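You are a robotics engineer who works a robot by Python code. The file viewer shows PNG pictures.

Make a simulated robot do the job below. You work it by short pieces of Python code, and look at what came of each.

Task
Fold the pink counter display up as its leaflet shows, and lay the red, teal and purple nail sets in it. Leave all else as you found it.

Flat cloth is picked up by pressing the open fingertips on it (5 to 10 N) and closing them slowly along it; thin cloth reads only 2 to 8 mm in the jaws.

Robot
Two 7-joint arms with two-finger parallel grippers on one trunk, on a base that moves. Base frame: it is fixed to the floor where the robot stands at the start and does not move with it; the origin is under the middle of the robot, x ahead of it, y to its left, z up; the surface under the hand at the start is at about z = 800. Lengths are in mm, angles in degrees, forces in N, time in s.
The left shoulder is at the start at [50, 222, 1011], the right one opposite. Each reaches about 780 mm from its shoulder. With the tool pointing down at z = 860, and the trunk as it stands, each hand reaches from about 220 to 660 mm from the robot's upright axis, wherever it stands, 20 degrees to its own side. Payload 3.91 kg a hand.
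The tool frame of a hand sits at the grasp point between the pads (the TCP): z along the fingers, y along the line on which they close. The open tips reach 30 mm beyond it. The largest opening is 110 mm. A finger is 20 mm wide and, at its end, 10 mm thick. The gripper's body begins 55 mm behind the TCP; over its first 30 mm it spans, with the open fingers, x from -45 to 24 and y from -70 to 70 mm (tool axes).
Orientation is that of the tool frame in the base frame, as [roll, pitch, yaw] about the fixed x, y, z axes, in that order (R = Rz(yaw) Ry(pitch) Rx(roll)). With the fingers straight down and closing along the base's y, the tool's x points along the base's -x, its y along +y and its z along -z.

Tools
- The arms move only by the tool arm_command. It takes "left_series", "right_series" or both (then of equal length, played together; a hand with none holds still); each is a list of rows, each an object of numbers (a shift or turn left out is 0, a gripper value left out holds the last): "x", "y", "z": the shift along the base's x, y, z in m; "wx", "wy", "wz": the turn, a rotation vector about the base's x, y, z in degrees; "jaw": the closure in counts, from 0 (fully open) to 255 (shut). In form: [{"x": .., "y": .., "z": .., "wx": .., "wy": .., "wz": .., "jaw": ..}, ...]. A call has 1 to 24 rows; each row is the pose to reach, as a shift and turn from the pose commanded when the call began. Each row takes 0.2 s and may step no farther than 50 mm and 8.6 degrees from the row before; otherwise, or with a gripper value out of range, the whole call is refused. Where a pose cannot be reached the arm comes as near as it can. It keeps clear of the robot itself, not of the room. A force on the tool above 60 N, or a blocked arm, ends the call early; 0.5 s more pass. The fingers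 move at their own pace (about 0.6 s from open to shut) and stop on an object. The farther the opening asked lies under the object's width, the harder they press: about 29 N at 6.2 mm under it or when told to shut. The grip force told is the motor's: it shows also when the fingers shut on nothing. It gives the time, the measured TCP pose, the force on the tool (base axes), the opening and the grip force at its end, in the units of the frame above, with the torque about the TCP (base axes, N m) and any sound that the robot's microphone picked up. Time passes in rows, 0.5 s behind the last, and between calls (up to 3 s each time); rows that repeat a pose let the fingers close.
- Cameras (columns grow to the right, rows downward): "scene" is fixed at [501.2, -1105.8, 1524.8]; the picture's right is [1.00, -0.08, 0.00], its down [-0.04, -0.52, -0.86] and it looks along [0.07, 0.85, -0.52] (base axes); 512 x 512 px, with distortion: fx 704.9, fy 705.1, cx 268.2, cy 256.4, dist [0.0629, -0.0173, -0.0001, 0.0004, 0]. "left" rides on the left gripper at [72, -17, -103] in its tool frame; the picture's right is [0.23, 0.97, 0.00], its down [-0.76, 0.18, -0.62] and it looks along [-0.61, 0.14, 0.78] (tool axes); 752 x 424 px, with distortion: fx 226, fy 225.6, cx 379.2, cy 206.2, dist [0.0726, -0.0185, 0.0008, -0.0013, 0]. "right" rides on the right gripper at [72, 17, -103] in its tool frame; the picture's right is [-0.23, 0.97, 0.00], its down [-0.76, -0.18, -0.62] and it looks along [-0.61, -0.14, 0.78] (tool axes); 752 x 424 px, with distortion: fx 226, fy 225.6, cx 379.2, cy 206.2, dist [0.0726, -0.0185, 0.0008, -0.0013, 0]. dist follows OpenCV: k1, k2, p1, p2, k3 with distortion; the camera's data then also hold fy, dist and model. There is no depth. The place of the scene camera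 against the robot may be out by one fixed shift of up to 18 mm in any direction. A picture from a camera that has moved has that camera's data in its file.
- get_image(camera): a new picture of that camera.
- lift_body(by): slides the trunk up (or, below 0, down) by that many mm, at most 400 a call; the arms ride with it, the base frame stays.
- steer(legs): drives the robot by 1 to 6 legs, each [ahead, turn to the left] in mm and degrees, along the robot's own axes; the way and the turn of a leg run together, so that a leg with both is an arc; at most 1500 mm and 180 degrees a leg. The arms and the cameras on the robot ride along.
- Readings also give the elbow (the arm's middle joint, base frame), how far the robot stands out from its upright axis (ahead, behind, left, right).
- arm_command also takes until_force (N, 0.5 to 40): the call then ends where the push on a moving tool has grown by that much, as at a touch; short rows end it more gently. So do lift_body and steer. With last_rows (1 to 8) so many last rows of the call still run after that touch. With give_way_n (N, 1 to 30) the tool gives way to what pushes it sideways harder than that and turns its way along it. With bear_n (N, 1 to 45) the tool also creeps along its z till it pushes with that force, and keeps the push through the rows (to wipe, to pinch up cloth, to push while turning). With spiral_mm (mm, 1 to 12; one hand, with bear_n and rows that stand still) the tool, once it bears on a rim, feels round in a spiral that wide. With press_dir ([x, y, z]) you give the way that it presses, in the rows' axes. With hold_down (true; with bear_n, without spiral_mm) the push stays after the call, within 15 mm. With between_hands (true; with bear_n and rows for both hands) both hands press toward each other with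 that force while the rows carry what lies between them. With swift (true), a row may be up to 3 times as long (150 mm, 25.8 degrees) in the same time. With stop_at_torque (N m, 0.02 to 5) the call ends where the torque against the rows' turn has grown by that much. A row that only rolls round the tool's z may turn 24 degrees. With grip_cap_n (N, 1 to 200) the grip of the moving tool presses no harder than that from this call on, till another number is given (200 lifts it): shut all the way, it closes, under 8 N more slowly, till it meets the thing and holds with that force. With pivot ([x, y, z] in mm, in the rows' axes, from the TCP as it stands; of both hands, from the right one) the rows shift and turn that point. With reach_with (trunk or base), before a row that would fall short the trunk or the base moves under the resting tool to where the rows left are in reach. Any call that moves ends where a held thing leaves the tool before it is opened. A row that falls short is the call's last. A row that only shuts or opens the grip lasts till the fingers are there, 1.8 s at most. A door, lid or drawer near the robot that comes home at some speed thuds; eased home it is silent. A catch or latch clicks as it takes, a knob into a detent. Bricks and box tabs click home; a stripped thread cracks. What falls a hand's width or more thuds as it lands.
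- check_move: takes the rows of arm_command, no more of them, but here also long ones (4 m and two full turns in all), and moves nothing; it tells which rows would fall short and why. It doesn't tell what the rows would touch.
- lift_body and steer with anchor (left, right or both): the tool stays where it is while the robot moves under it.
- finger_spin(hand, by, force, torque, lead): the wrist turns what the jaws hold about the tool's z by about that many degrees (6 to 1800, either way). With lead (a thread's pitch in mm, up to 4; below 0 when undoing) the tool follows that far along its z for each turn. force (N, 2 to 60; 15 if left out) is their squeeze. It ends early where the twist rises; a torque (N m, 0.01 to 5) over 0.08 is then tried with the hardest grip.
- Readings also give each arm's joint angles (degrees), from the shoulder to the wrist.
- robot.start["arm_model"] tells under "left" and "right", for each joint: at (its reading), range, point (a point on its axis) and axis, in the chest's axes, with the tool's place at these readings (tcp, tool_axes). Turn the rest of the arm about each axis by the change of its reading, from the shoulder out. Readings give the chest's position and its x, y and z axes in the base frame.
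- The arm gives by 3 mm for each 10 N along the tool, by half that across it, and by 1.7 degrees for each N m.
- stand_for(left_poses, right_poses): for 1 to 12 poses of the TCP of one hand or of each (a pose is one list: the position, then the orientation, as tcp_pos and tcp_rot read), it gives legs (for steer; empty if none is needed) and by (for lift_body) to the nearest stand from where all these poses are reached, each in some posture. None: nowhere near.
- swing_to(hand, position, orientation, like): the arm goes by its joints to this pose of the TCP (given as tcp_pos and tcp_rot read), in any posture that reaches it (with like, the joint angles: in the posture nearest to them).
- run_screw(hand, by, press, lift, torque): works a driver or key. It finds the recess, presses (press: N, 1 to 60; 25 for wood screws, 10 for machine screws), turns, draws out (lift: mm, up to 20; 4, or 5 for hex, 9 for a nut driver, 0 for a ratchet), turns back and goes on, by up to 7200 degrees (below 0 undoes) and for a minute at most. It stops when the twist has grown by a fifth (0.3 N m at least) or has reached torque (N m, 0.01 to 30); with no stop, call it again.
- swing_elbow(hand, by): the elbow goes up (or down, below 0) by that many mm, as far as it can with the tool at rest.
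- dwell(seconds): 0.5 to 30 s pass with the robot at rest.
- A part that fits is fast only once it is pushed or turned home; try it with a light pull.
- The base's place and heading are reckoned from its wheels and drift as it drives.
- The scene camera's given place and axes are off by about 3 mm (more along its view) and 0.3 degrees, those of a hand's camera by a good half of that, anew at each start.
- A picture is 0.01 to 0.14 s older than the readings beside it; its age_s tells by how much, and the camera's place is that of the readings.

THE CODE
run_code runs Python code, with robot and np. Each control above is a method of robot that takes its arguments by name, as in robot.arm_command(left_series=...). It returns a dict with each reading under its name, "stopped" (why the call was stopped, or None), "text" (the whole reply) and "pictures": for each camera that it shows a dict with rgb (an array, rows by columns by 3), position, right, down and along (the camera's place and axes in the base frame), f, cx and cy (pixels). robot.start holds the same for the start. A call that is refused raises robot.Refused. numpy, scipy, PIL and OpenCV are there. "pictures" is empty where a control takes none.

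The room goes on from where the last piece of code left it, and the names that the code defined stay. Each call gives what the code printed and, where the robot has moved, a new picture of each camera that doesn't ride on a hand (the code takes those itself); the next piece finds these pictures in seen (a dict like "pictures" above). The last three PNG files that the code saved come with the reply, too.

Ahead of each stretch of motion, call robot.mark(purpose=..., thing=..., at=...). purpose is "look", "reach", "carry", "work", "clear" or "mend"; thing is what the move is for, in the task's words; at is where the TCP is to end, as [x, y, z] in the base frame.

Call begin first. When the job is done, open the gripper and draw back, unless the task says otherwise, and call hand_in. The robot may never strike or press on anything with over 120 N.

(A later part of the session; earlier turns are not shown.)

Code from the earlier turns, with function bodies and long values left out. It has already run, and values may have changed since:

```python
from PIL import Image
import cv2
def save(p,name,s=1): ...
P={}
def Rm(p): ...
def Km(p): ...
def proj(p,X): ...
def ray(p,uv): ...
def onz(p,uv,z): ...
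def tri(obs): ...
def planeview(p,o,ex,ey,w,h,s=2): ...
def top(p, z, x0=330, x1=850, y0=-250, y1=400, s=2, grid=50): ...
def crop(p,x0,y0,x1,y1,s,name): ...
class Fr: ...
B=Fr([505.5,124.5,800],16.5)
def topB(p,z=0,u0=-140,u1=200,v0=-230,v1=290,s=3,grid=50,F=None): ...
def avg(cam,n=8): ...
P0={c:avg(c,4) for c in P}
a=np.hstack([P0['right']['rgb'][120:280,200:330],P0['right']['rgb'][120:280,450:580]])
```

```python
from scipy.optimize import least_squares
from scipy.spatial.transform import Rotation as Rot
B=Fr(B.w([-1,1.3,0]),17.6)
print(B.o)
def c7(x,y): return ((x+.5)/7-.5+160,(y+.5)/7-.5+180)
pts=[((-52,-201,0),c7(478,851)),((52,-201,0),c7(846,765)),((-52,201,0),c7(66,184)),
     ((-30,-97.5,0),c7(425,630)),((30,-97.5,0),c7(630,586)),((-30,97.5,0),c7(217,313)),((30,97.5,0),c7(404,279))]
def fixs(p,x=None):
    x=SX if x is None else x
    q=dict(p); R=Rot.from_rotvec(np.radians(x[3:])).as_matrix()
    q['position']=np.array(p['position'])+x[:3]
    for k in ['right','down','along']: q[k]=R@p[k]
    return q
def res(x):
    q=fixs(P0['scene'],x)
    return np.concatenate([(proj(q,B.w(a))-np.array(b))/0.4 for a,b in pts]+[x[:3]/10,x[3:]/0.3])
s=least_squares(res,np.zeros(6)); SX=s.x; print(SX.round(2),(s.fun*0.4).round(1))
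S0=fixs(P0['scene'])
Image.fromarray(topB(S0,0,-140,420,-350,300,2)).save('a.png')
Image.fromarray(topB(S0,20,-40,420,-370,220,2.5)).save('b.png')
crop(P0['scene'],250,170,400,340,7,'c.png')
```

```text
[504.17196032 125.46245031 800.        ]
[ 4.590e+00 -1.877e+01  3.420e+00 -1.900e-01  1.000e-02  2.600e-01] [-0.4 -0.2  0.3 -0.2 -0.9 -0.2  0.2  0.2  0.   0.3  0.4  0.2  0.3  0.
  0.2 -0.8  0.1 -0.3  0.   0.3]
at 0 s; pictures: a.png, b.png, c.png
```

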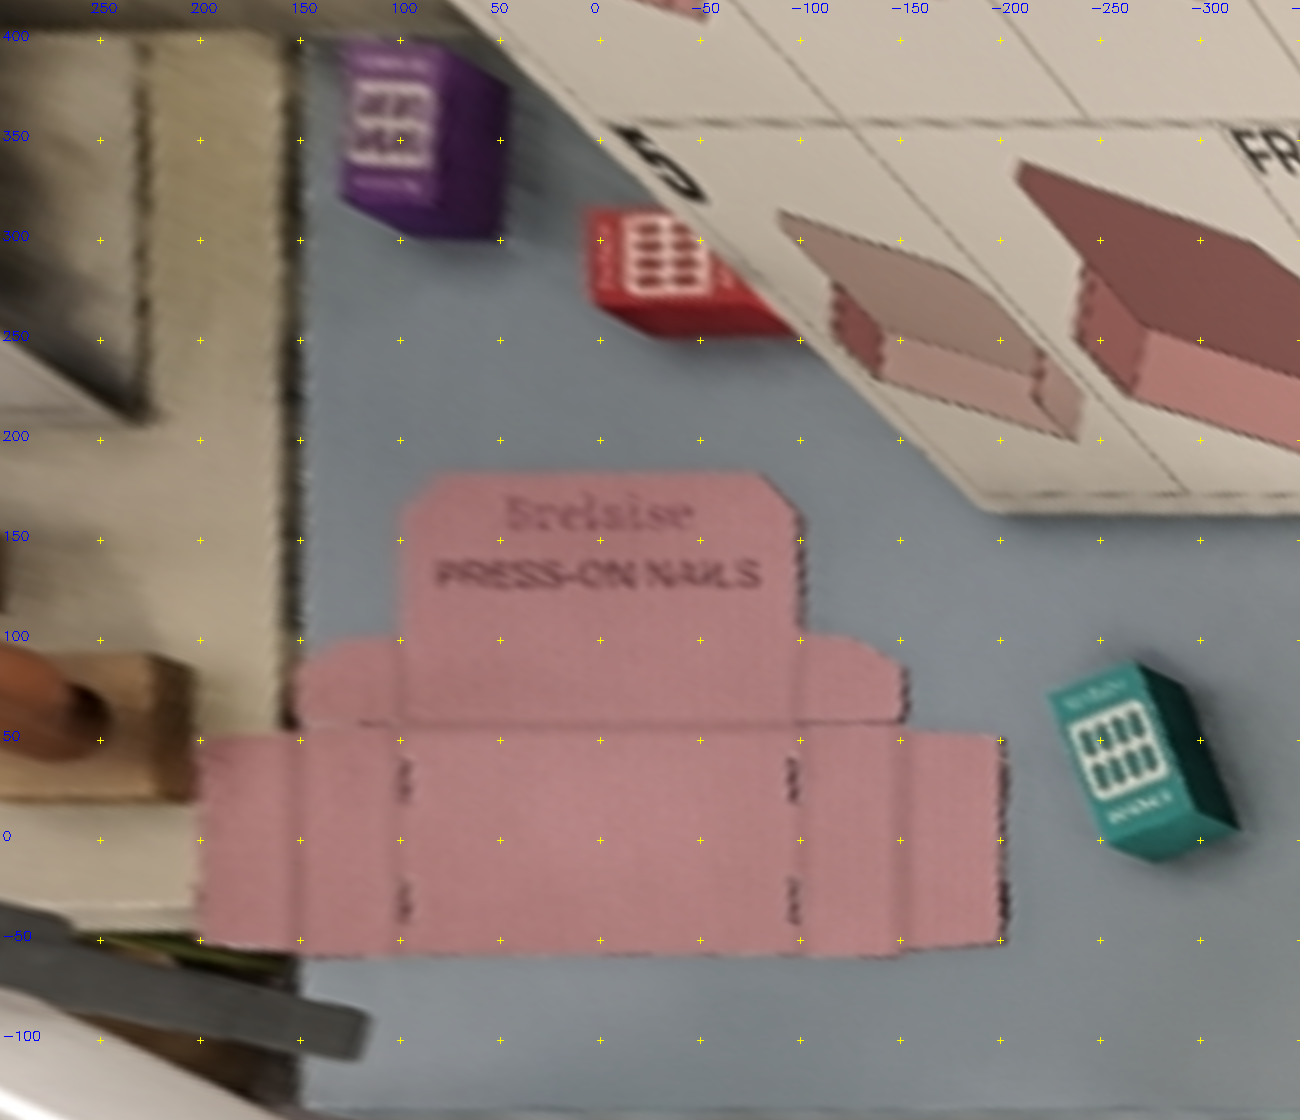

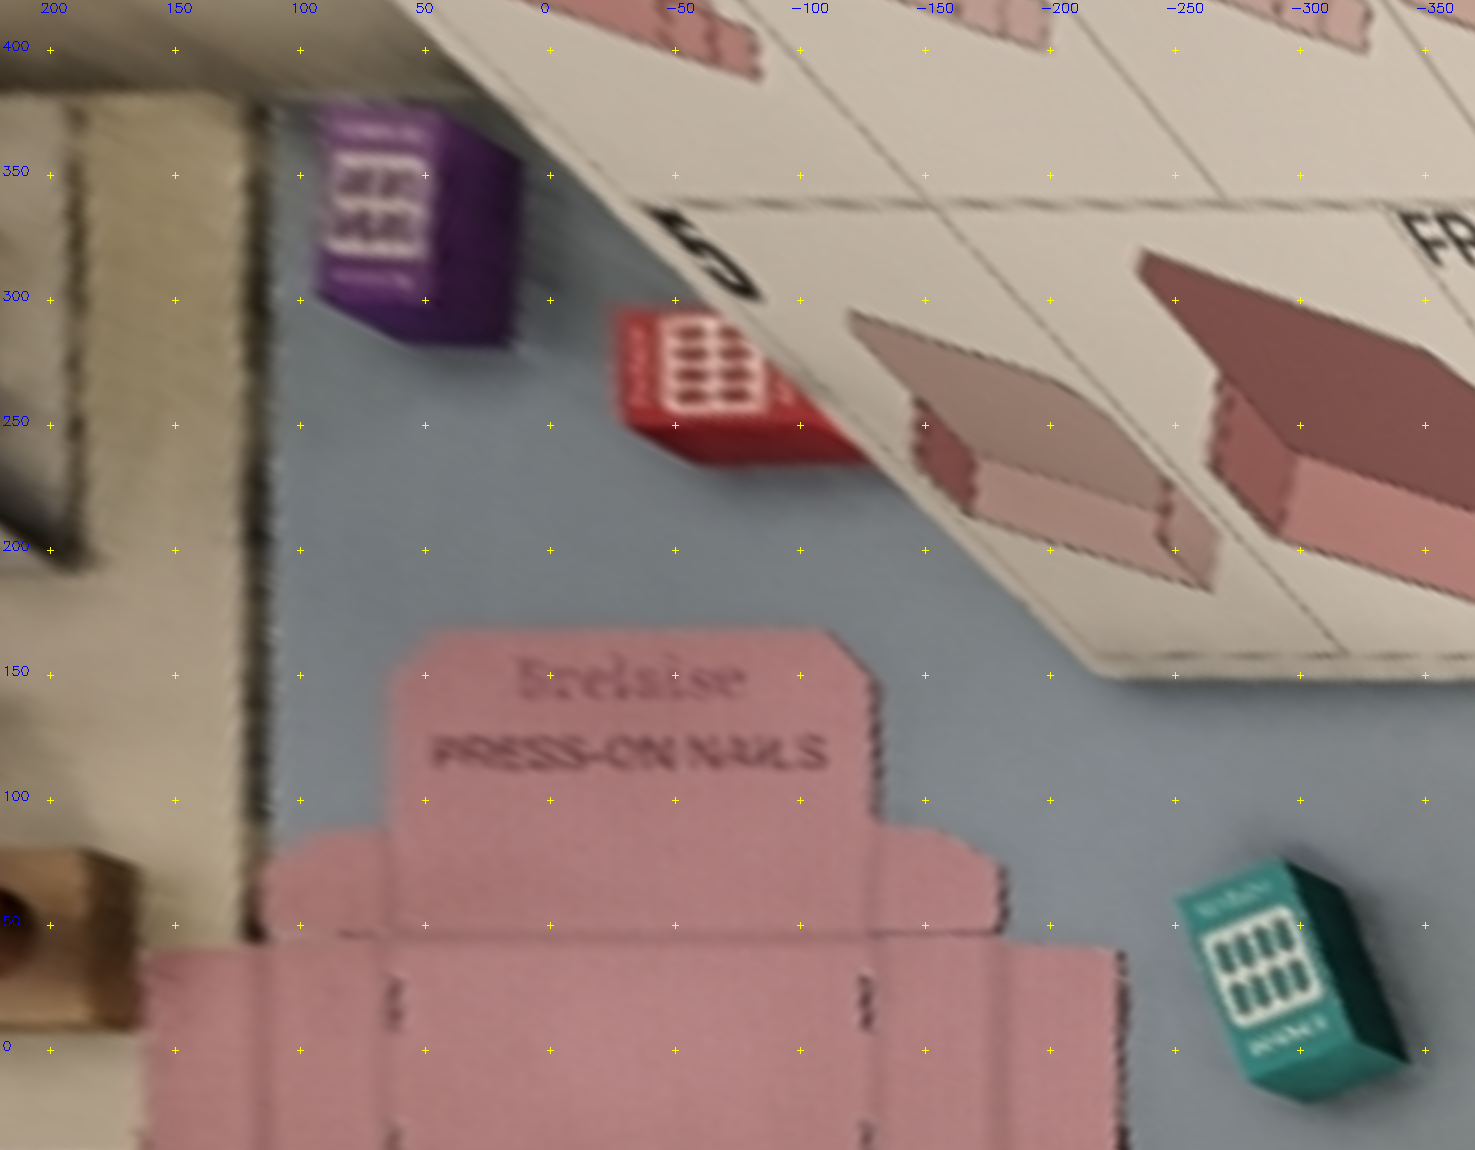

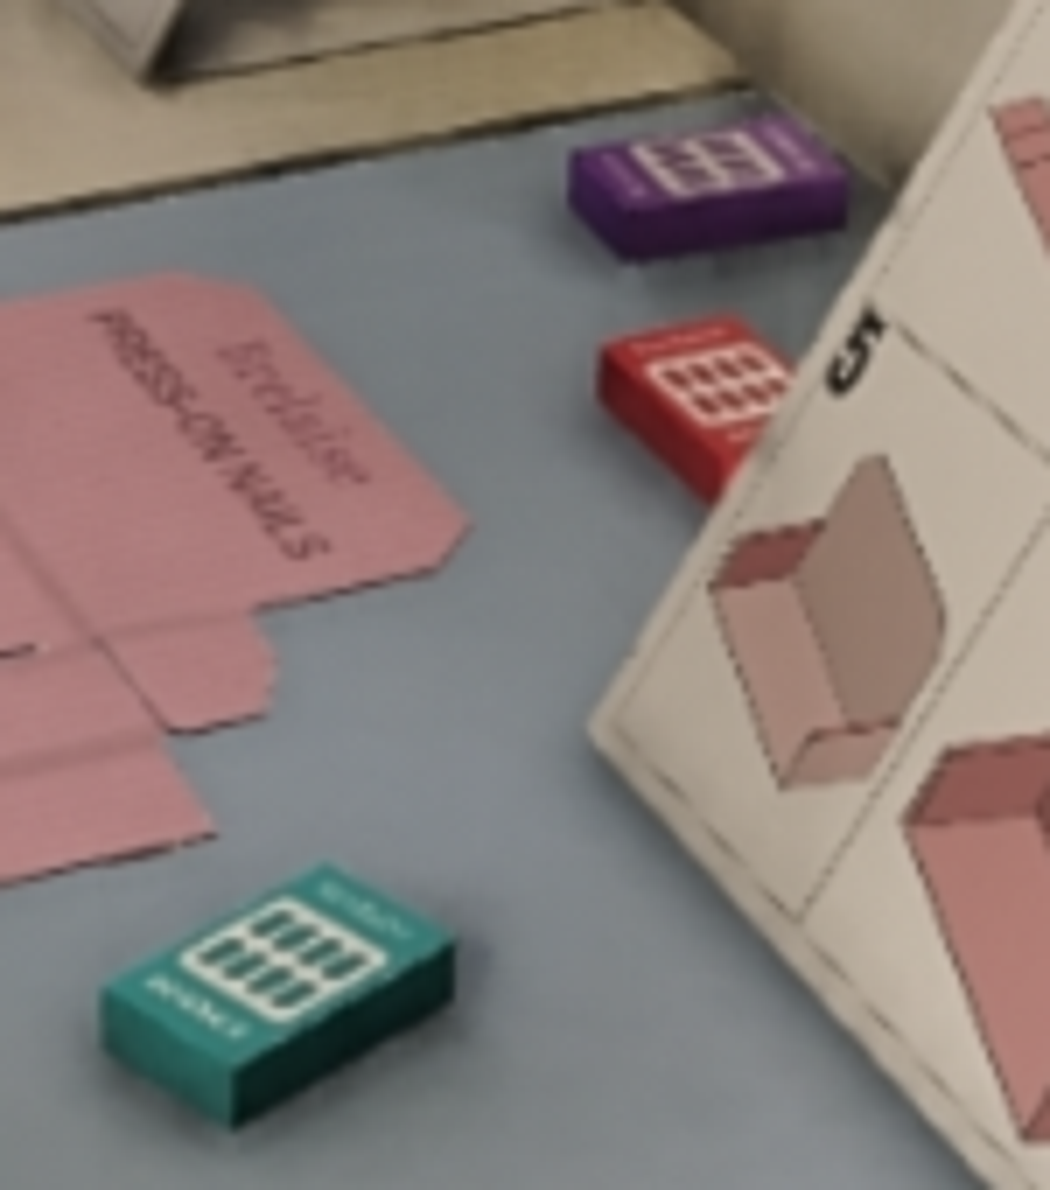

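```python
for c,uvs in [('left',[(708/2,80/2),(757/2,137/2),(100,0),(250,0),(376,0)]),('right',[(876/2,45/2),(935/2,78/2),(578/2,256/2),(200,0),(300,0),(376,0),(450,0)])]:
    for uv in uvs:
        print(c,uv,onz(P0[c],uv,0).round(),B.l(onz(P0[c],uv,0)).round(),onz(P0[c],uv,250).round())
print(B.l(onz(S0,(185,490),0)),B.l(onz(S0,(211,457),0)))
print(B.l([2.5,3.4,800]))
AM=robot.start['arm_model']
def fk(h,q,allp=False):
    m=AM[h]; R=np.eye(3); t=np.zeros(3); ps=[]
    for i in range(7):
        a=np.array(m['axis'][i]); p=np.array(m['point'][i]); ps.append(R@p+t)
        Ri=Rot.from_rotvec(a/np.linalg.norm(a)*np.radians(q[i]-m['at'][i])).as_matrix()
        t=t+R@(p-Ri@p); R=R@Ri
    X=R@np.array(m['tcp'])+t; T=R@np.array(m['tool_axes']).T
    return (X,T,ps) if allp else (X,T)
print(robot.start['text'])
crop(P0['scene'],0,300,230,512,5,'c.png')
```

```text
left (354.0, 40.0) [378. 212.   0.] [ -94.  121. -800.] [360. 231. 250.]
left (378.5, 68.5) [441. 318.   0.] [  -2.  203. -800.] [408. 311. 250.]
left (100, 0) [ 477. -606.    0.] [-248. -689. -800.] [ 435. -391.  250.]
left (250, 0) [ 359. -135.    0.] [-218. -205. -800.] [345. -34. 250.]
left (376, 0) [258. 268.   0.] [-191.  210. -800.] [269. 273. 250.]
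right (438.0, 22.5) [391. 199.   0.] [ -86.  104. -800.] [377. 151. 250.]
right (467.5, 39.0) [466. 304.   0.] [  17.  182. -800.] [435. 233. 250.]
right (289.0, 128.0) [ 617. -521.    0.] [ -88. -651. -800.] [ 552. -404.  250.]
right (200, 0) [ 151. -604.    0.] [-557. -588. -800.] [ 192. -468.  250.]
right (300, 0) [ 222. -267.    0.] [-388. -289. -800.] [ 247. -208.  250.]
right (376, 0) [280.  -9.   0.] [-254.  -60. -800.] [292.  -9. 250.]
right (450, 0) [341. 243.   0.] [-120.  161. -800.] [339. 185. 250.]
[ -92.75306067   97.17106532 -800.        ] [   7.57826027  180.24869003 -800.        ]
[-515.09704063   35.34170731    0.        ]
time: 0.0
left_tcp_pos: [375.7, 305.4, 937.3]
left_tcp_rot: [180.0, 0.0, -179.9]
left_force: [-0.6, 0.2, 0.3]
left_torque: [0.02, -0.01, 0.0]
left_grip_width: 110.2
left_grasp_force: 0.0
left_joint angles: [82.0, 65.6, -56.7, 113.4, 97.7, -115.2, 48.6]
left_elbow: [187.2, 485.7, 1002.0]
right_tcp_pos: [402.3, -24.6, 993.0]
right_tcp_rot: [-180.0, 0.0, -180.0]
right_force: [-0.1, -1.1, 0.4]
right_torque: [0.0, 0.01, 0.0]
right_grip_width: 110.3
right_grasp_force: 0.0
right_joint angles: [97.6, 14.0, -66.4, 90.8, -81.4, 115.2, -99.7]
right_elbow: [340.5, -275.7, 1056.2]
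trunk travel left (down, up): [-253.0, 230.0]
robot x, y, heading: [2.5, 3.4, -0.2]
stands out: [448.0, 293.0, 556.0, 342.0]
chest position: [0.6, -0.0, 1011.0]
chest axes: [[1.0, 0.0, 0.0], [0.0, 1.0, 0.0], [0.0, 0.0, 1.0]]
at 0 s; pictures: c.png
```

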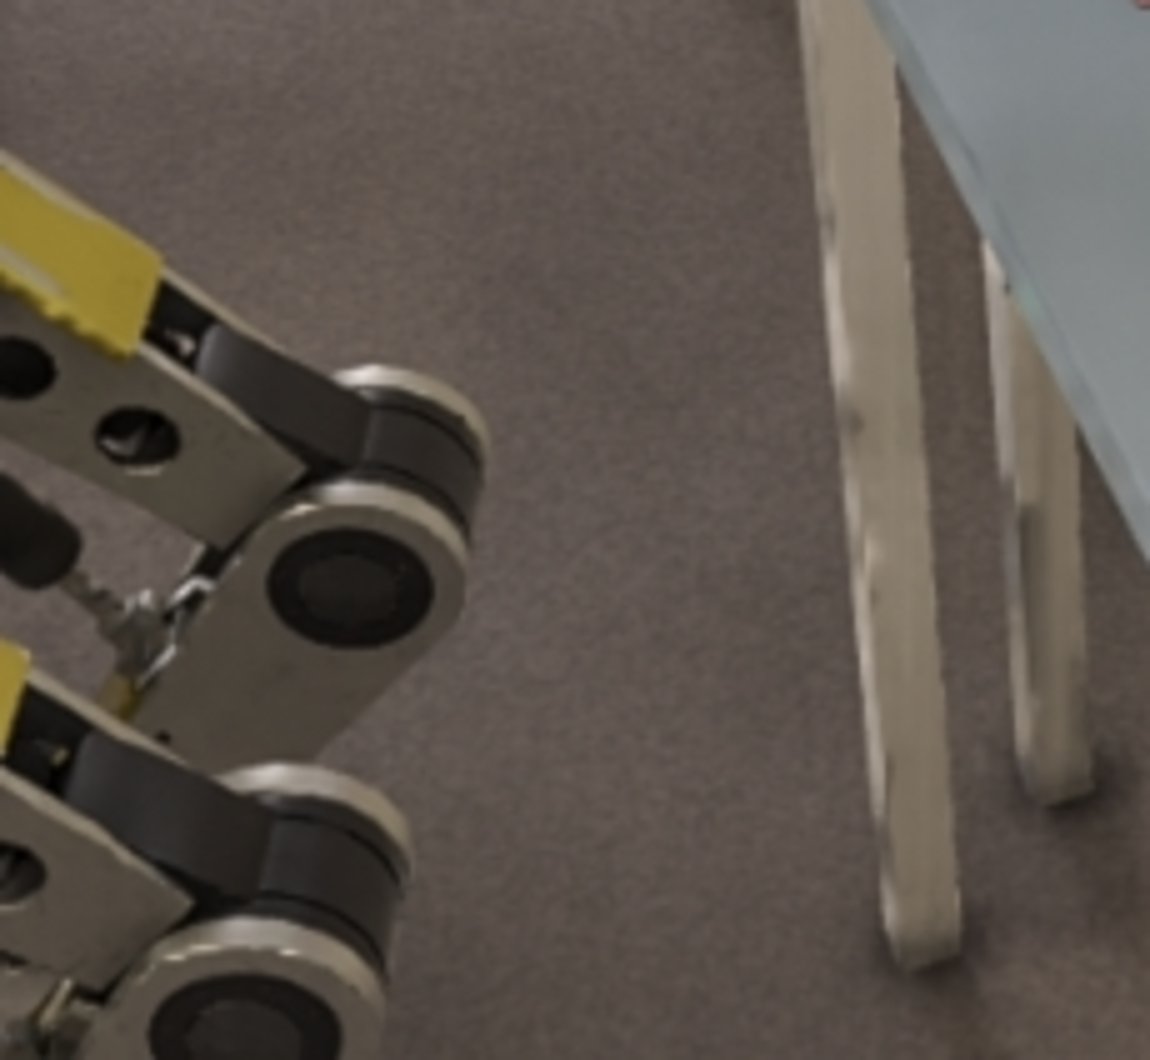

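```python
from scipy.spatial.transform import Slerp
T=Fr(B.o.copy(),B.yaw)   # table frame, fixed
R0=np.diag([-1.,1,-1])
def rx(a): return Rot.from_euler('x',a,degrees=True).as_matrix()
def ry(a): return Rot.from_euler('y',a,degrees=True).as_matrix()
def rz(a): return Rot.from_euler('z',a,degrees=True).as_matrix()
def ori(spin=0,tilt=0,lean=0,az=0,F=None):
    # spin about vertical first; tilt: fingers point ahead; lean: body goes to the left
    F=F or B
    return F.R@rz(az)@rx(-lean)@ry(-tilt)@rz(spin)@R0
def jawc(w): return float(np.clip(255*(1-w/110.),0,255))
last=robot.start
def pose(h,r=None):
    r=r or last
    return np.array(r[h+'_tcp_pos'],float),Rot.from_euler('xyz',r[h+'_tcp_rot'],degrees=True).as_matrix()
def rows_from(h,seq,base=None):
    p0,Rr=base or pose(h); out=[]
    for p,R,w in seq:
        d=(np.array(p)-p0)/1000; rv=np.degrees(Rot.from_matrix(R@Rr.T).as_rotvec())
        row=dict(x=d[0],y=d[1],z=d[2],wx=rv[0],wy=rv[1],wz=rv[2]); row={k:float(v) for k,v in row.items()}
        if w is not None: row['jaw']=jawc(w)
        out.append(row)
    return out
def interp(h,wps,step=35,ang=7.5,base=None):
    p,R=base or pose(h); seq=[]
    for wp in wps:
        p1,R1,w=wp[:3]; p1=np.array(p1,float)
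        a=np.degrees(Rot.from_matrix(R1@R.T).magnitude())
        n=wp[3] if len(wp)>3 else max(1,int(np.ceil(max(np.linalg.norm(p1-p)/step,a/ang))))
        sl=Slerp([0,1],Rot.from_matrix([R,R1]))
        for i in range(1,n+1): seq.append((p+(p1-p)*i/n,sl(i/n).as_matrix(),w))
        p,R=p1,R1
    return seq
def show(r):
    print('t',r.get('time'),'stopped:',r['stopped'])
    for h in ['left','right']:
        if h+'_tcp_pos' in r:
            print(' ',h,'B',B.l(r[h+'_tcp_pos']).round(1),'F',(np.array(r[h+'_force'])@B.R).round(1),'w',r[h+'_grip_width'],'g',r[h+'_grasp_force'],'q',np.round(r[h+'_joint angles']).astype(int).tolist(),'el',B.l(r[h+'_elbow']).round())
    known=('time','left_','right_','trunk travel','robot x','stands out','chest')
    for l in r['text'].split('\n'):
        if not l.startswith(known) or 'mean' in l: print('  >',l)
def go(L=None,Rr=None,check=False,bl=None,br=None,**kw):
    global last
    a={}
    if L: a['left_series']=rows_from('left',L,bl)
    if Rr: a['right_series']=rows_from('right',Rr,br)
    if L and Rr:
        n=max(len(L),len(Rr))
        for k in a: a[k]+= [a[k][-1]]*(n-len(a[k]))
    if check:
        r=robot.check_move(**a); print(r['text']); return r
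    r=robot.arm_command(**a,**kw); last=r; show(r); return r
def tcp_for(pt,R,off,F=None):
    F=F or B
    return F.w(pt)-R@np.array(off,float)
# palm
X,e=tri([(S0,(404/2,286/2)),(P0['right'],(1490/2,255/2))]); print('palm hole?',T.l(X),e)
for uv in [(392/2,278/2),(425/2,300/2),(405/2,305/2)]:
    for z in (900,915,930): print(uv,z,T.l(onz(S0,uv,z)).round())
Rh=ori(tilt=42)
ph=tcp_for([-15,-15,8],Rh,[10,0,30])
Rl=ori(spin=-90)
print(Rl.round(2),B.R.T@Rl)
pl=B.w([184-40-55+8,-35+10,30+25])
go(interp('left',[(pl,Rl,110)]),interp('right',[(ph,Rh,50)]),check=True)
crop(P0['scene'],70,30,260,240,6,'c.png')
```

```text
palm hole? [ -1.11544297 123.37718816 146.32807255] [12.6, 44.0]
(196.0, 139.0) 900 [ 54. 315. 100.]
(196.0, 139.0) 915 [ 44. 279. 115.]
(196.0, 139.0) 930 [ 34. 243. 130.]
(212.5, 150.0) 900 [ 69. 239. 100.]
(212.5, 150.0) 915 [ 59. 204. 115.]
(212.5, 150.0) 930 [ 48. 170. 130.]
(202.5, 152.5) 900 [ 44. 233. 100.]
(202.5, 152.5) 915 [ 34. 199. 115.]
(202.5, 152.5) 930 [ 24. 165. 130.]
[[-0.3   0.95  0.  ]
 [ 0.95  0.3   0.  ]
 [ 0.    0.   -1.  ]] [[-2.56074796e-16  1.00000000e+00  0.00000000e+00]
 [ 1.00000000e+00  2.66701607e-16  0.00000000e+00]
 [ 0.00000000e+00  0.00000000e+00 -1.00000000e+00]]
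every row is in reach
at 0 s; pictures: scene, c.png
```

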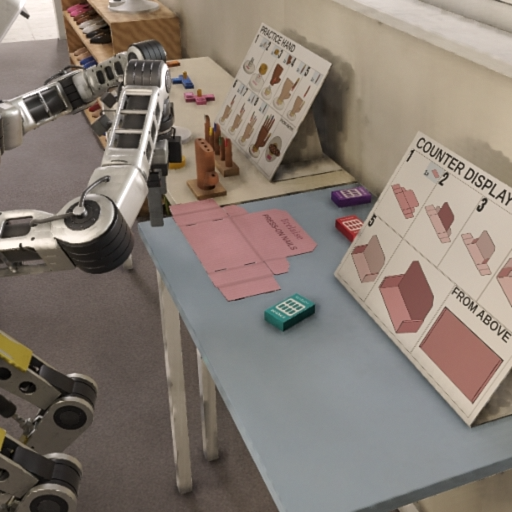

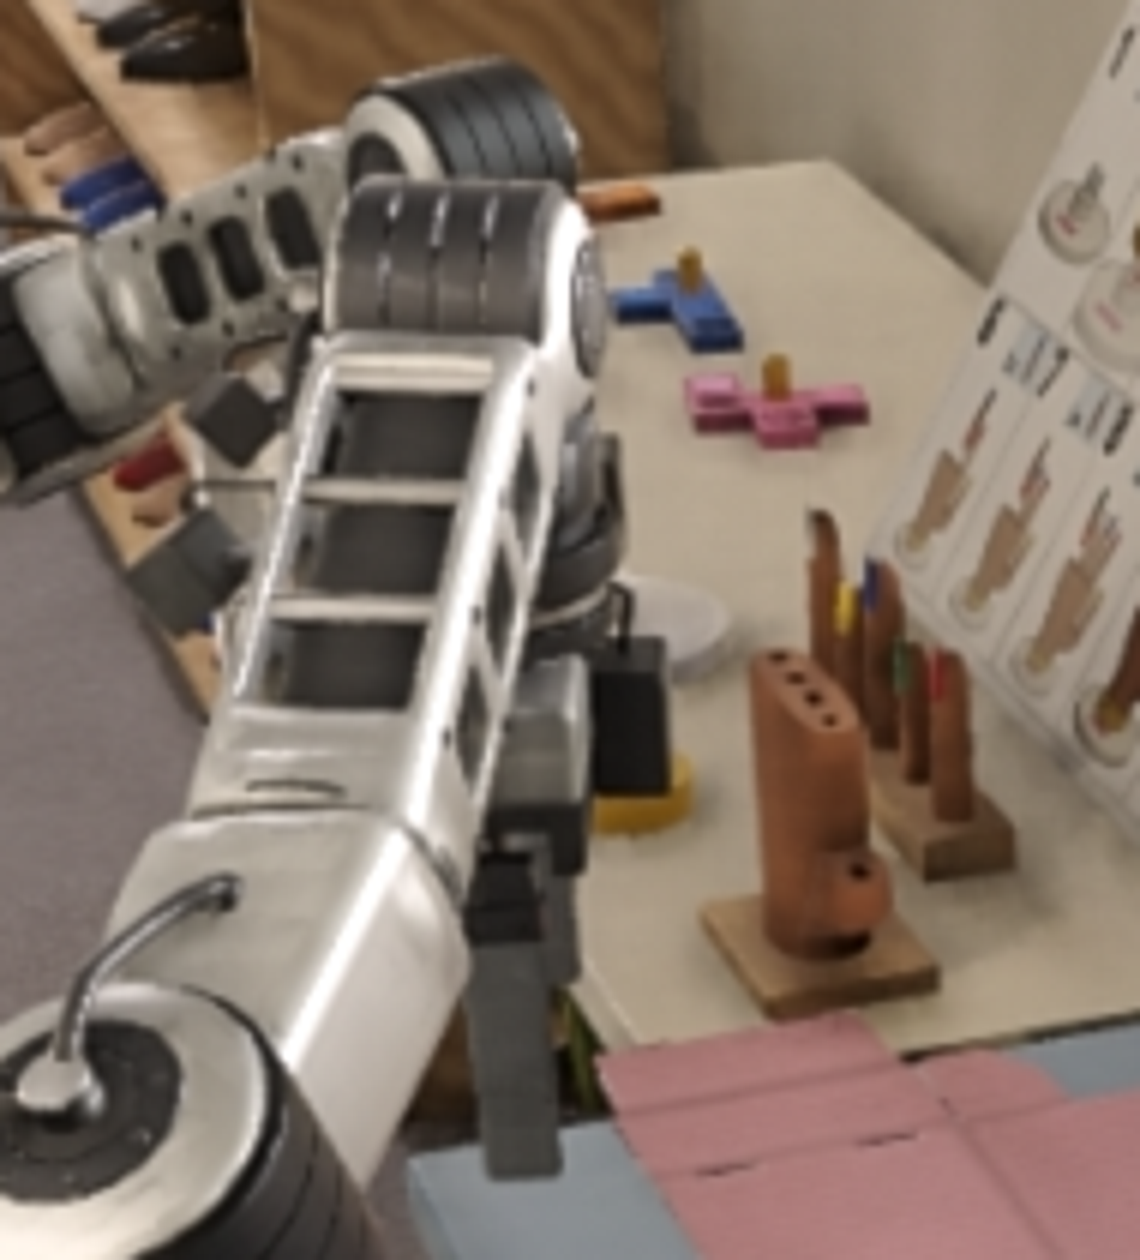

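```python
pl=B.w([184-45-55+8,-35+0,30+20])
robot.mark(purpose='reach',thing='pink counter display',at=ph.tolist())
Lq=interp('left',[(B.w([5,75,140]),ori(spin=-50),110,5),(pl,Rl,110,6)])
Rq=interp('right',[(ph,Rh,50,11)])
r=go(Lq,Rq)
def pics(cams=('left','right'),s=2,flip=True):
    global P
    for c in cams:
        P[c]=robot.get_image(camera=c)['pictures'][c]
        if c=='scene':
            P[c]=fixs(P[c]); crop(P[c],120,150,330,340,6,'scene.png')
        else:
            im=Image.fromarray(P[c]['rgb'][::-1,::-1] if flip else P[c]['rgb']); im.resize((im.width*s,im.height*s),Image.BICUBIC).save(c+'.png')
pics()
```

```text
t 2.7 stopped: None
  left B [ 89.  -34.9  49.7] F [-0.   0.2  0.7] w 110.2 g 0.0 q [91, 10, -84, 42, 86, -95, -41] el [-112.  168.  217.]
  right B [-27.4 -14.1  37.6] F [ 0.2 -0.5 -0.4] w 50.0 g 0.1 q [93, 3, -99, 95, -130, 73, -96] el [-256. -281.  220.]
  > left joints allow a turn about the tool's z of: [130.0, -210.0]
  > right joints allow a turn about the tool's z of: [300.0, -100.0]
at 3 s; pictures: scene, left.png, right.png
```

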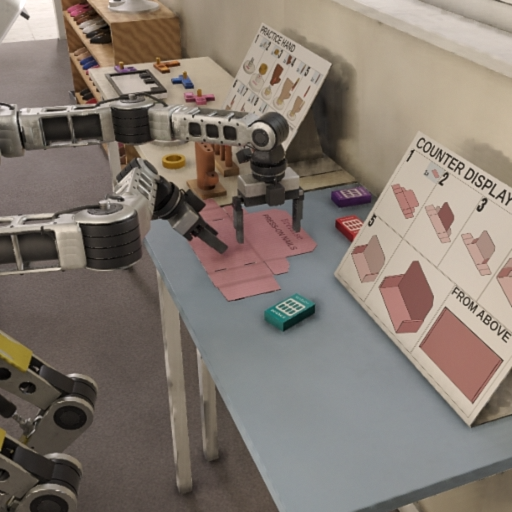

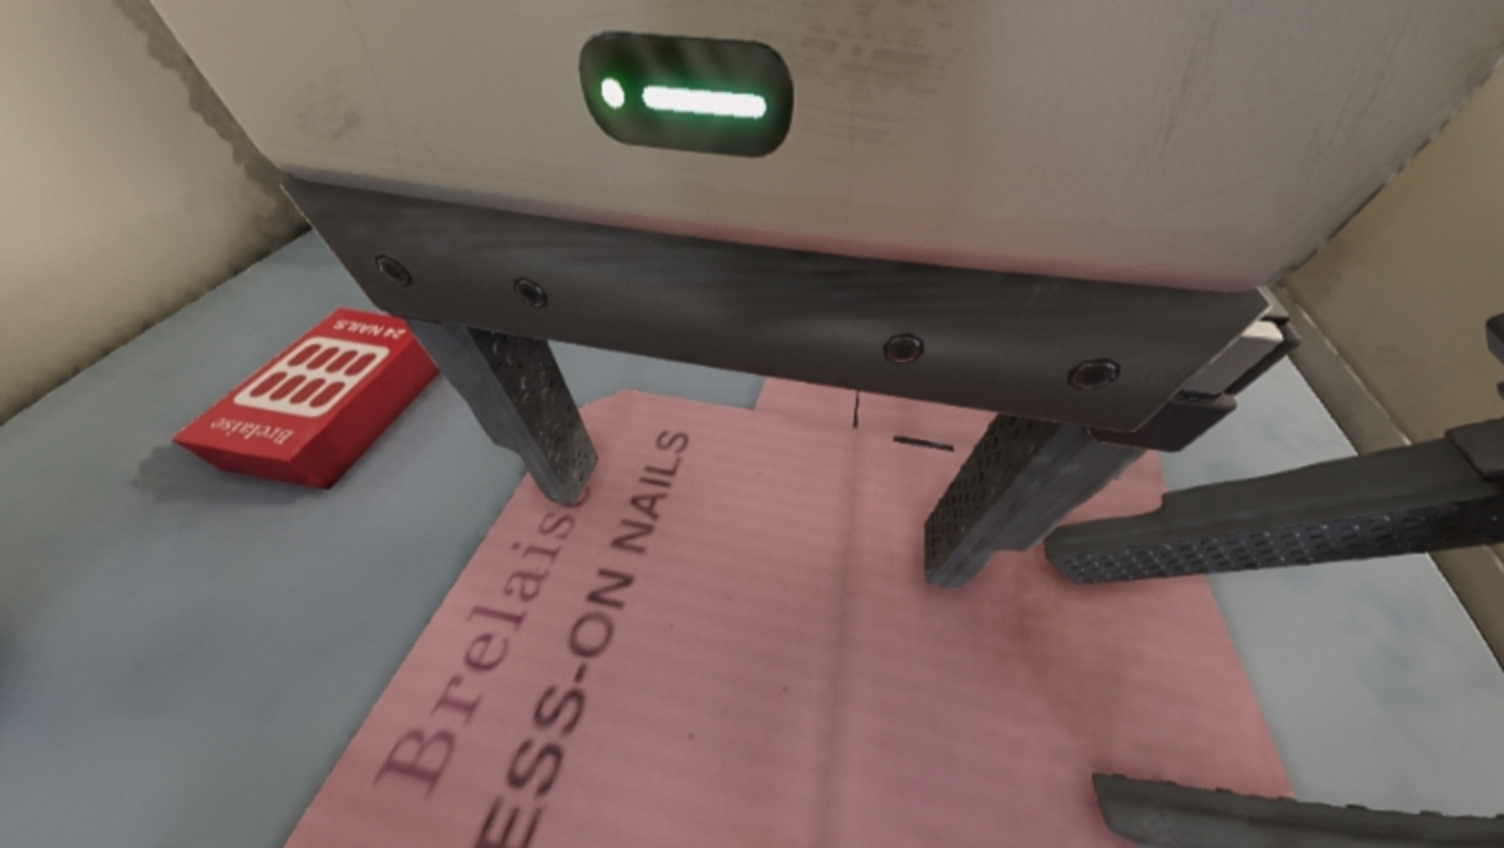

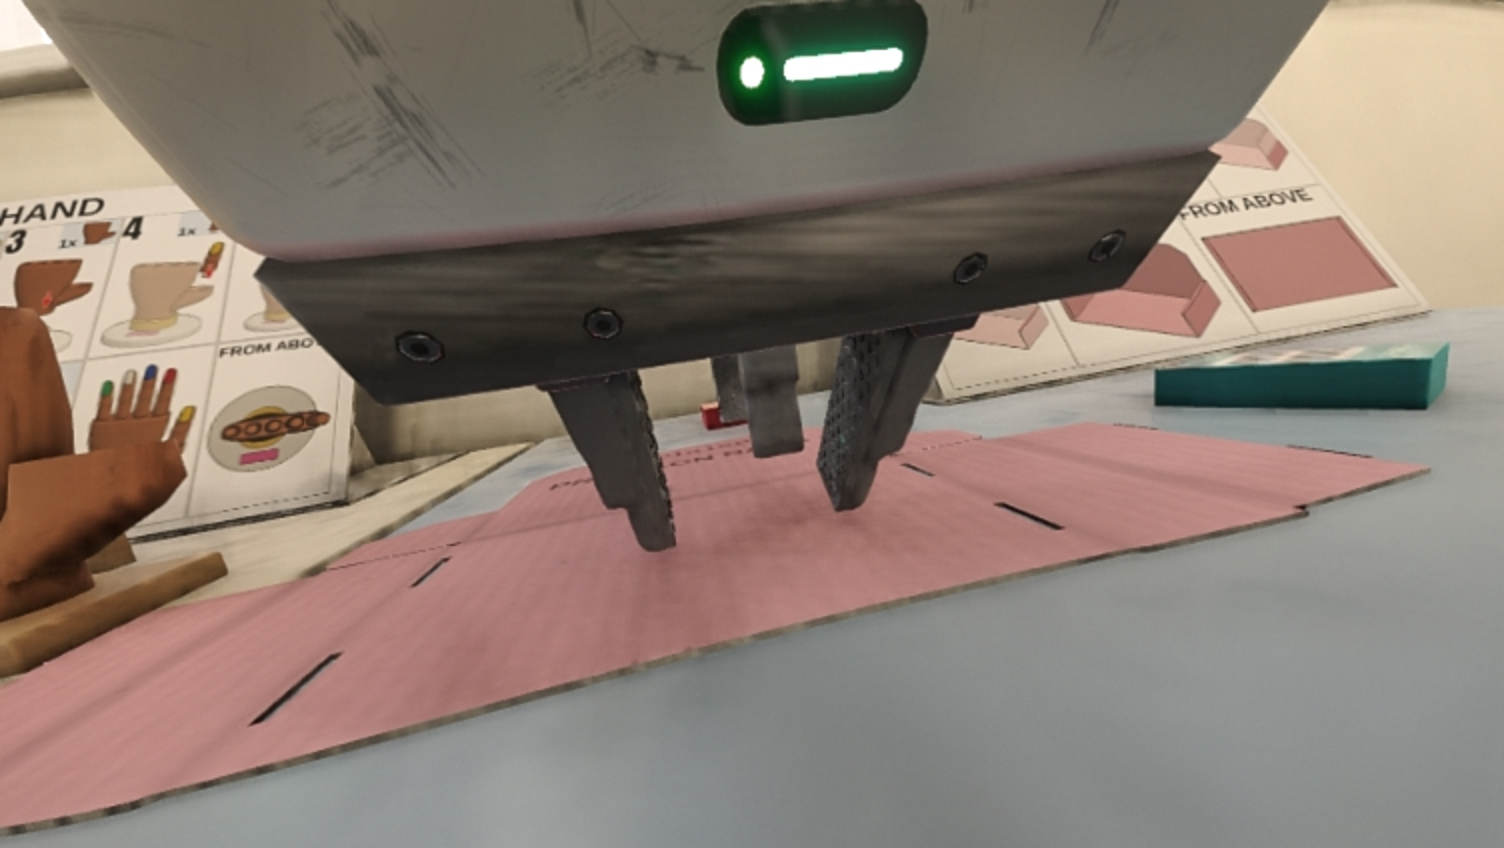

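```python
P1=dict(P)
Image.fromarray(np.vstack([topB(P['left'],0,-70,200,-220,220,3),topB(P['right'],0,-70,110,-220,220,3)])).save('a.png')
im=P['right']['rgb'][::-1,::-1][40:210,460:730]; Image.fromarray(im).resize((270*5,170*5),Image.BICUBIC).save('b.png')
p,R=pose('right')
robot.mark(purpose='reach',thing='pink counter display',at=(p+[0,0,-9]).tolist())
r=robot.arm_command(right_series=[dict(z=-0.002*i) for i in range(1,9)],until_force=3); last=r; show(r)
p,R=pose('right'); print(B.l(p+R@[10,0,30]))
print(r['text'])
```

```text
t 4.2 stopped: stopped in row 5 (right hand): the force on the tool changed by as much as was asked; the commanded pose now lies on the row's line, as far along as the tool got
  left B [ 89.1 -34.6  50.1] F [0.2 0.8 0.5] w 110.2 g 0.1 q [91, 10, -84, 42, 86, -95, -40] el [-111.  170.  218.]
  right B [-27.8 -14.1  31.4] F [-0.2 -0.4  0.1] w 50.0 g 0.1 q [92, 3, -99, 95, -131, 72, -96] el [-253. -284.  220.]
  > right joints allow a turn about the tool's z of: [300.0, -100.0]
  > stopped in row 5 (right hand): the force on the tool changed by as much as was asked; the commanded pose now lies on the row's line, as far along as the tool got
[-15.24814075 -14.15707325   2.39236207]
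time: 4.2
left_tcp_pos: [599.6, 119.4, 850.1]
left_tcp_rot: [179.8, -0.1, 107.5]
left_force: [0.0, 0.8, 0.5]
left_torque: [-0.02, 0.03, 0.02]
left_grip_width: 110.2
left_grasp_force: 0.1
left_joint angles: [91.2, 10.1, -84.4, 42.2, 86.3, -94.8, -40.4]
left_elbow: [346.7, 253.6, 1018.0]
right_tcp_pos: [481.9, 103.6, 831.4]
right_tcp_rot: [-179.9, 41.9, -162.4]
right_force: [-0.1, -0.4, 0.1]
right_torque: [0.03, 0.02, 0.02]
right_grip_width: 50.0
right_grasp_force: 0.1
right_joint angles: [92.3, 3.3, -99.2, 94.9, -130.8, 72.3, -96.0]
right_elbow: [349.3, -221.7, 1019.8]
right joints allow a turn about the tool's z of: [300.0, -100.0]
trunk travel left (down, up): [-251.0, 231.0]
robot x, y, heading: [2.5, 3.4, -0.2]
stands out: [671.0, 293.0, 319.0, 293.0]
chest position: [-1.1, -0.4, 1009.5]
chest axes: [[1.0, 0.0, 0.0001], [0.0, 1.0, 0.0], [-0.0001, 0.0, 1.0]]
stopped in row 5 (right hand): the force on the tool changed by as much as was asked; the commanded pose now lies on the row's line, as far along as the tool got
at 4 s; pictures: scene, a.png, b.png
```

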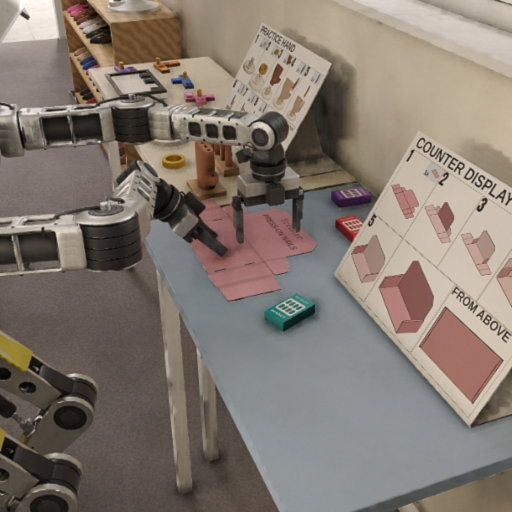

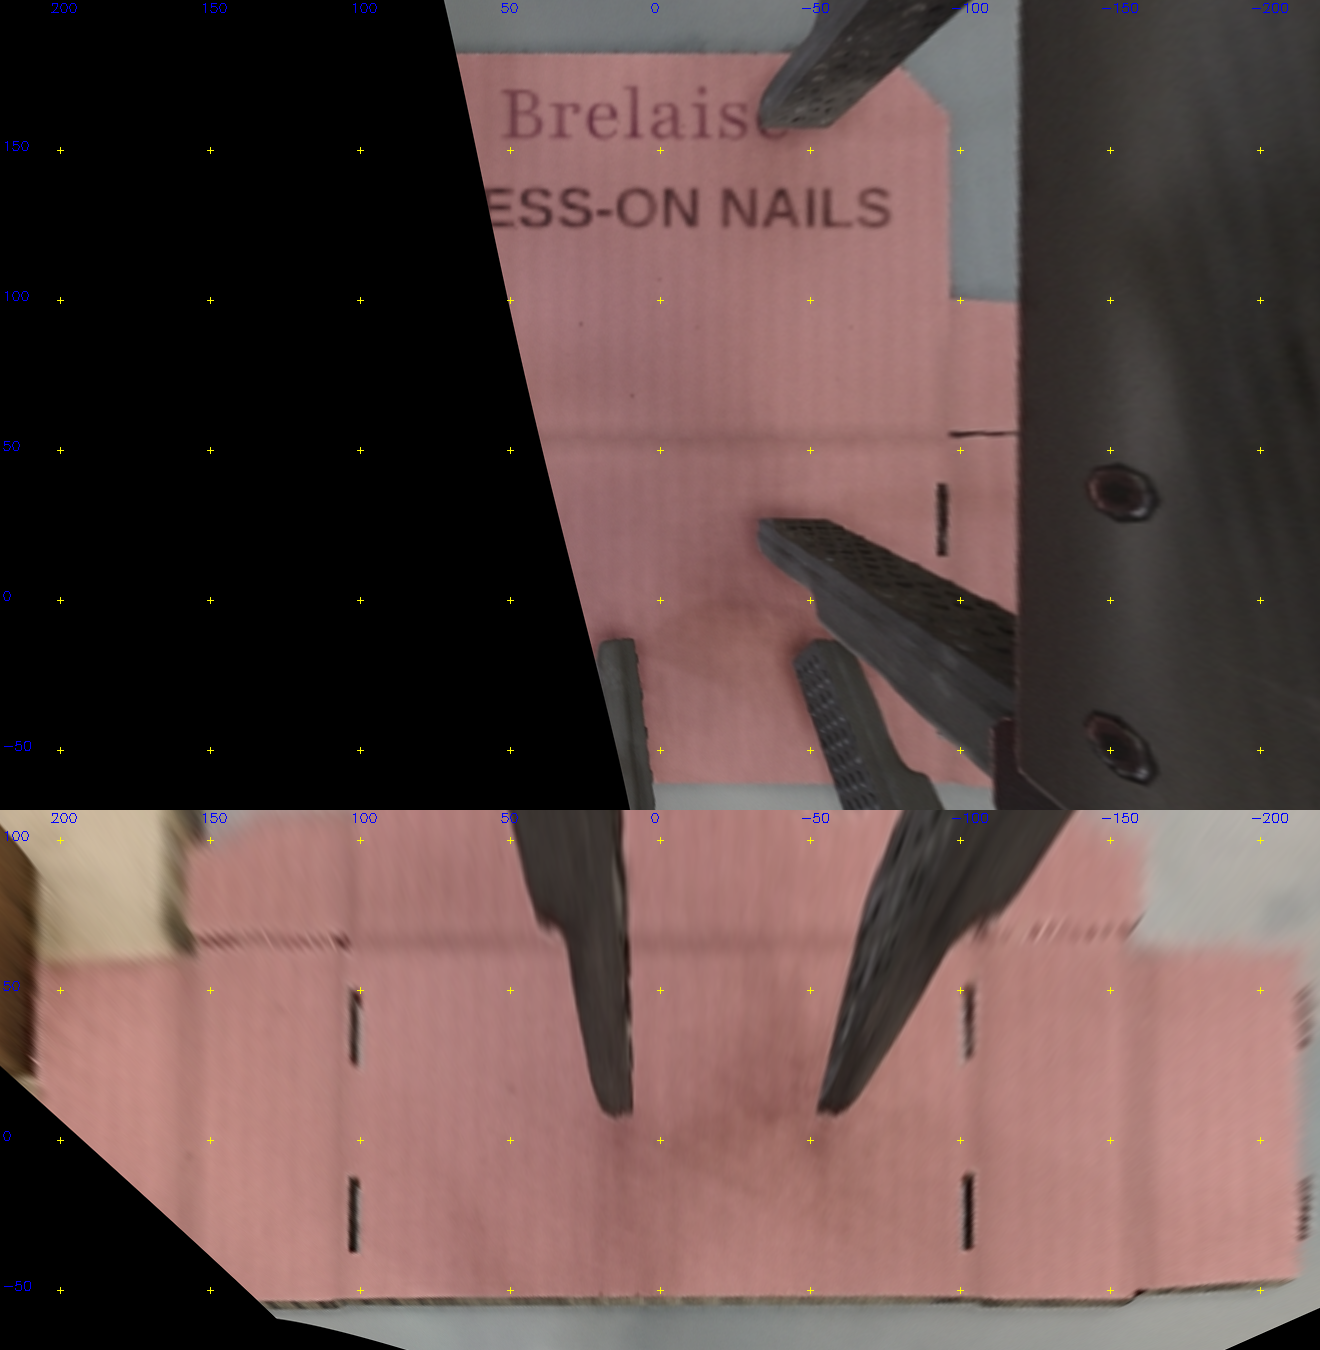

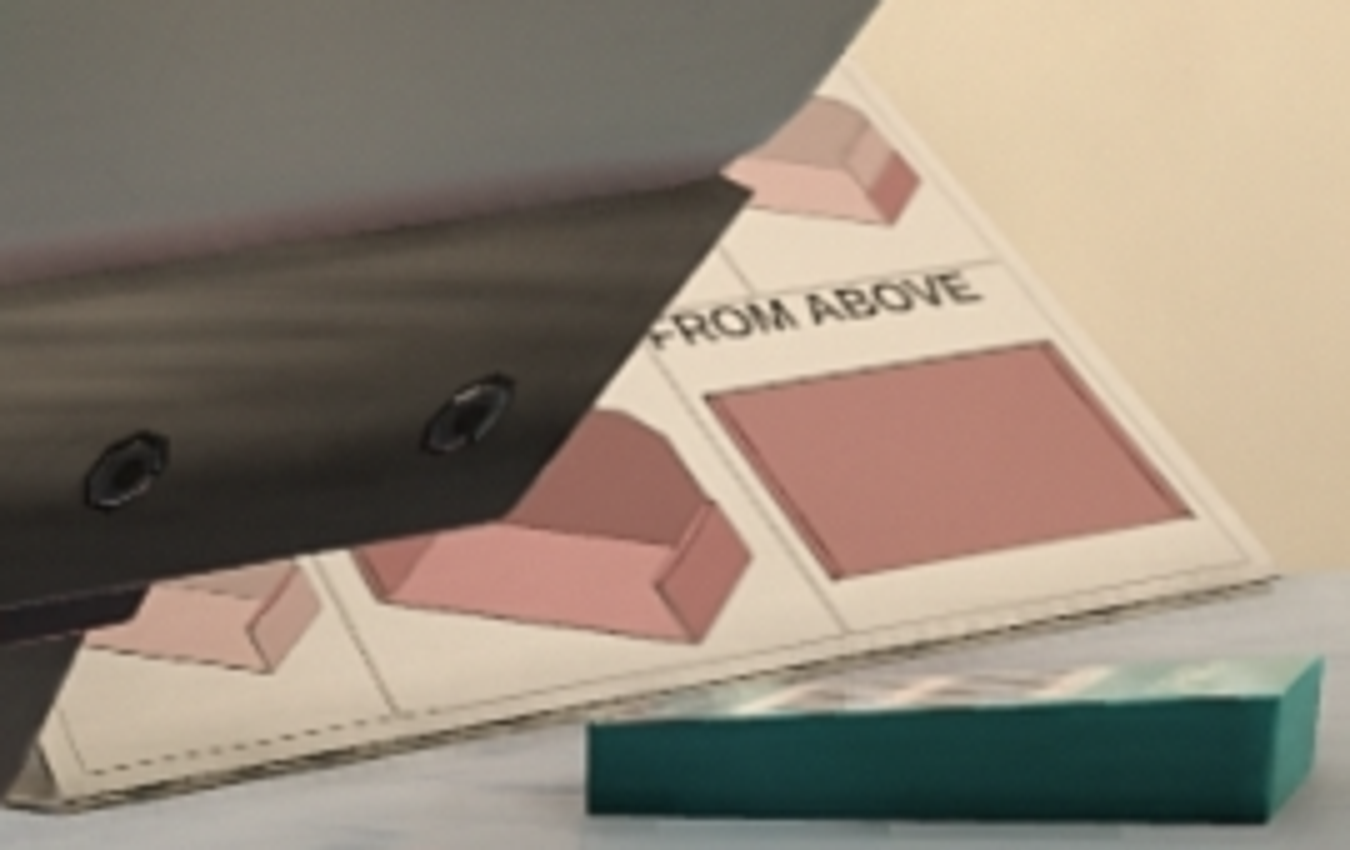

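```python
def rel(d,F=None,**k):
    F=F or B; w=F.R@np.array(d,float)/1000
    return dict(x=float(w[0]),y=float(w[1]),z=float(w[2]),**k)
p,R=pose('right')
D=np.array([-45,-35,0.])
robot.mark(purpose='work',thing='pink counter display',at=(p+B.R@D).tolist())
fr=[0,0.08,0.24,0.42,0.6,0.78,0.92,1.0]
r=robot.arm_command(right_series=[rel(D*f) for f in fr],bear_n=7,press_dir=[0,0,-1],hold_down=True); last=r; show(r)
pics()
Image.fromarray(np.vstack([topB(P['left'],2,-120,170,-250,190,3),topB(P['right'],2,-120,60,-250,190,3)])).save('a.png')
```

```text
t 6.2 stopped: None
  left B [ 89.3 -35.   49.3] F [ 1.1 -0.9  1. ] w 110.2 g 0.1 q [91, 10, -84, 42, 86, -95, -40] el [-111.  170.  218.]
  right B [-71.5 -48.8  30.7] F [2.2 1.9 6.4] w 49.7 g 0.1 q [93, 12, -100, 110, -134, 75, -91] el [-270. -322.  223.]
  > right joints allow a turn about the tool's z of: [300.0, -120.0]
at 6 s; pictures: scene, left.png, right.png, a.png
```

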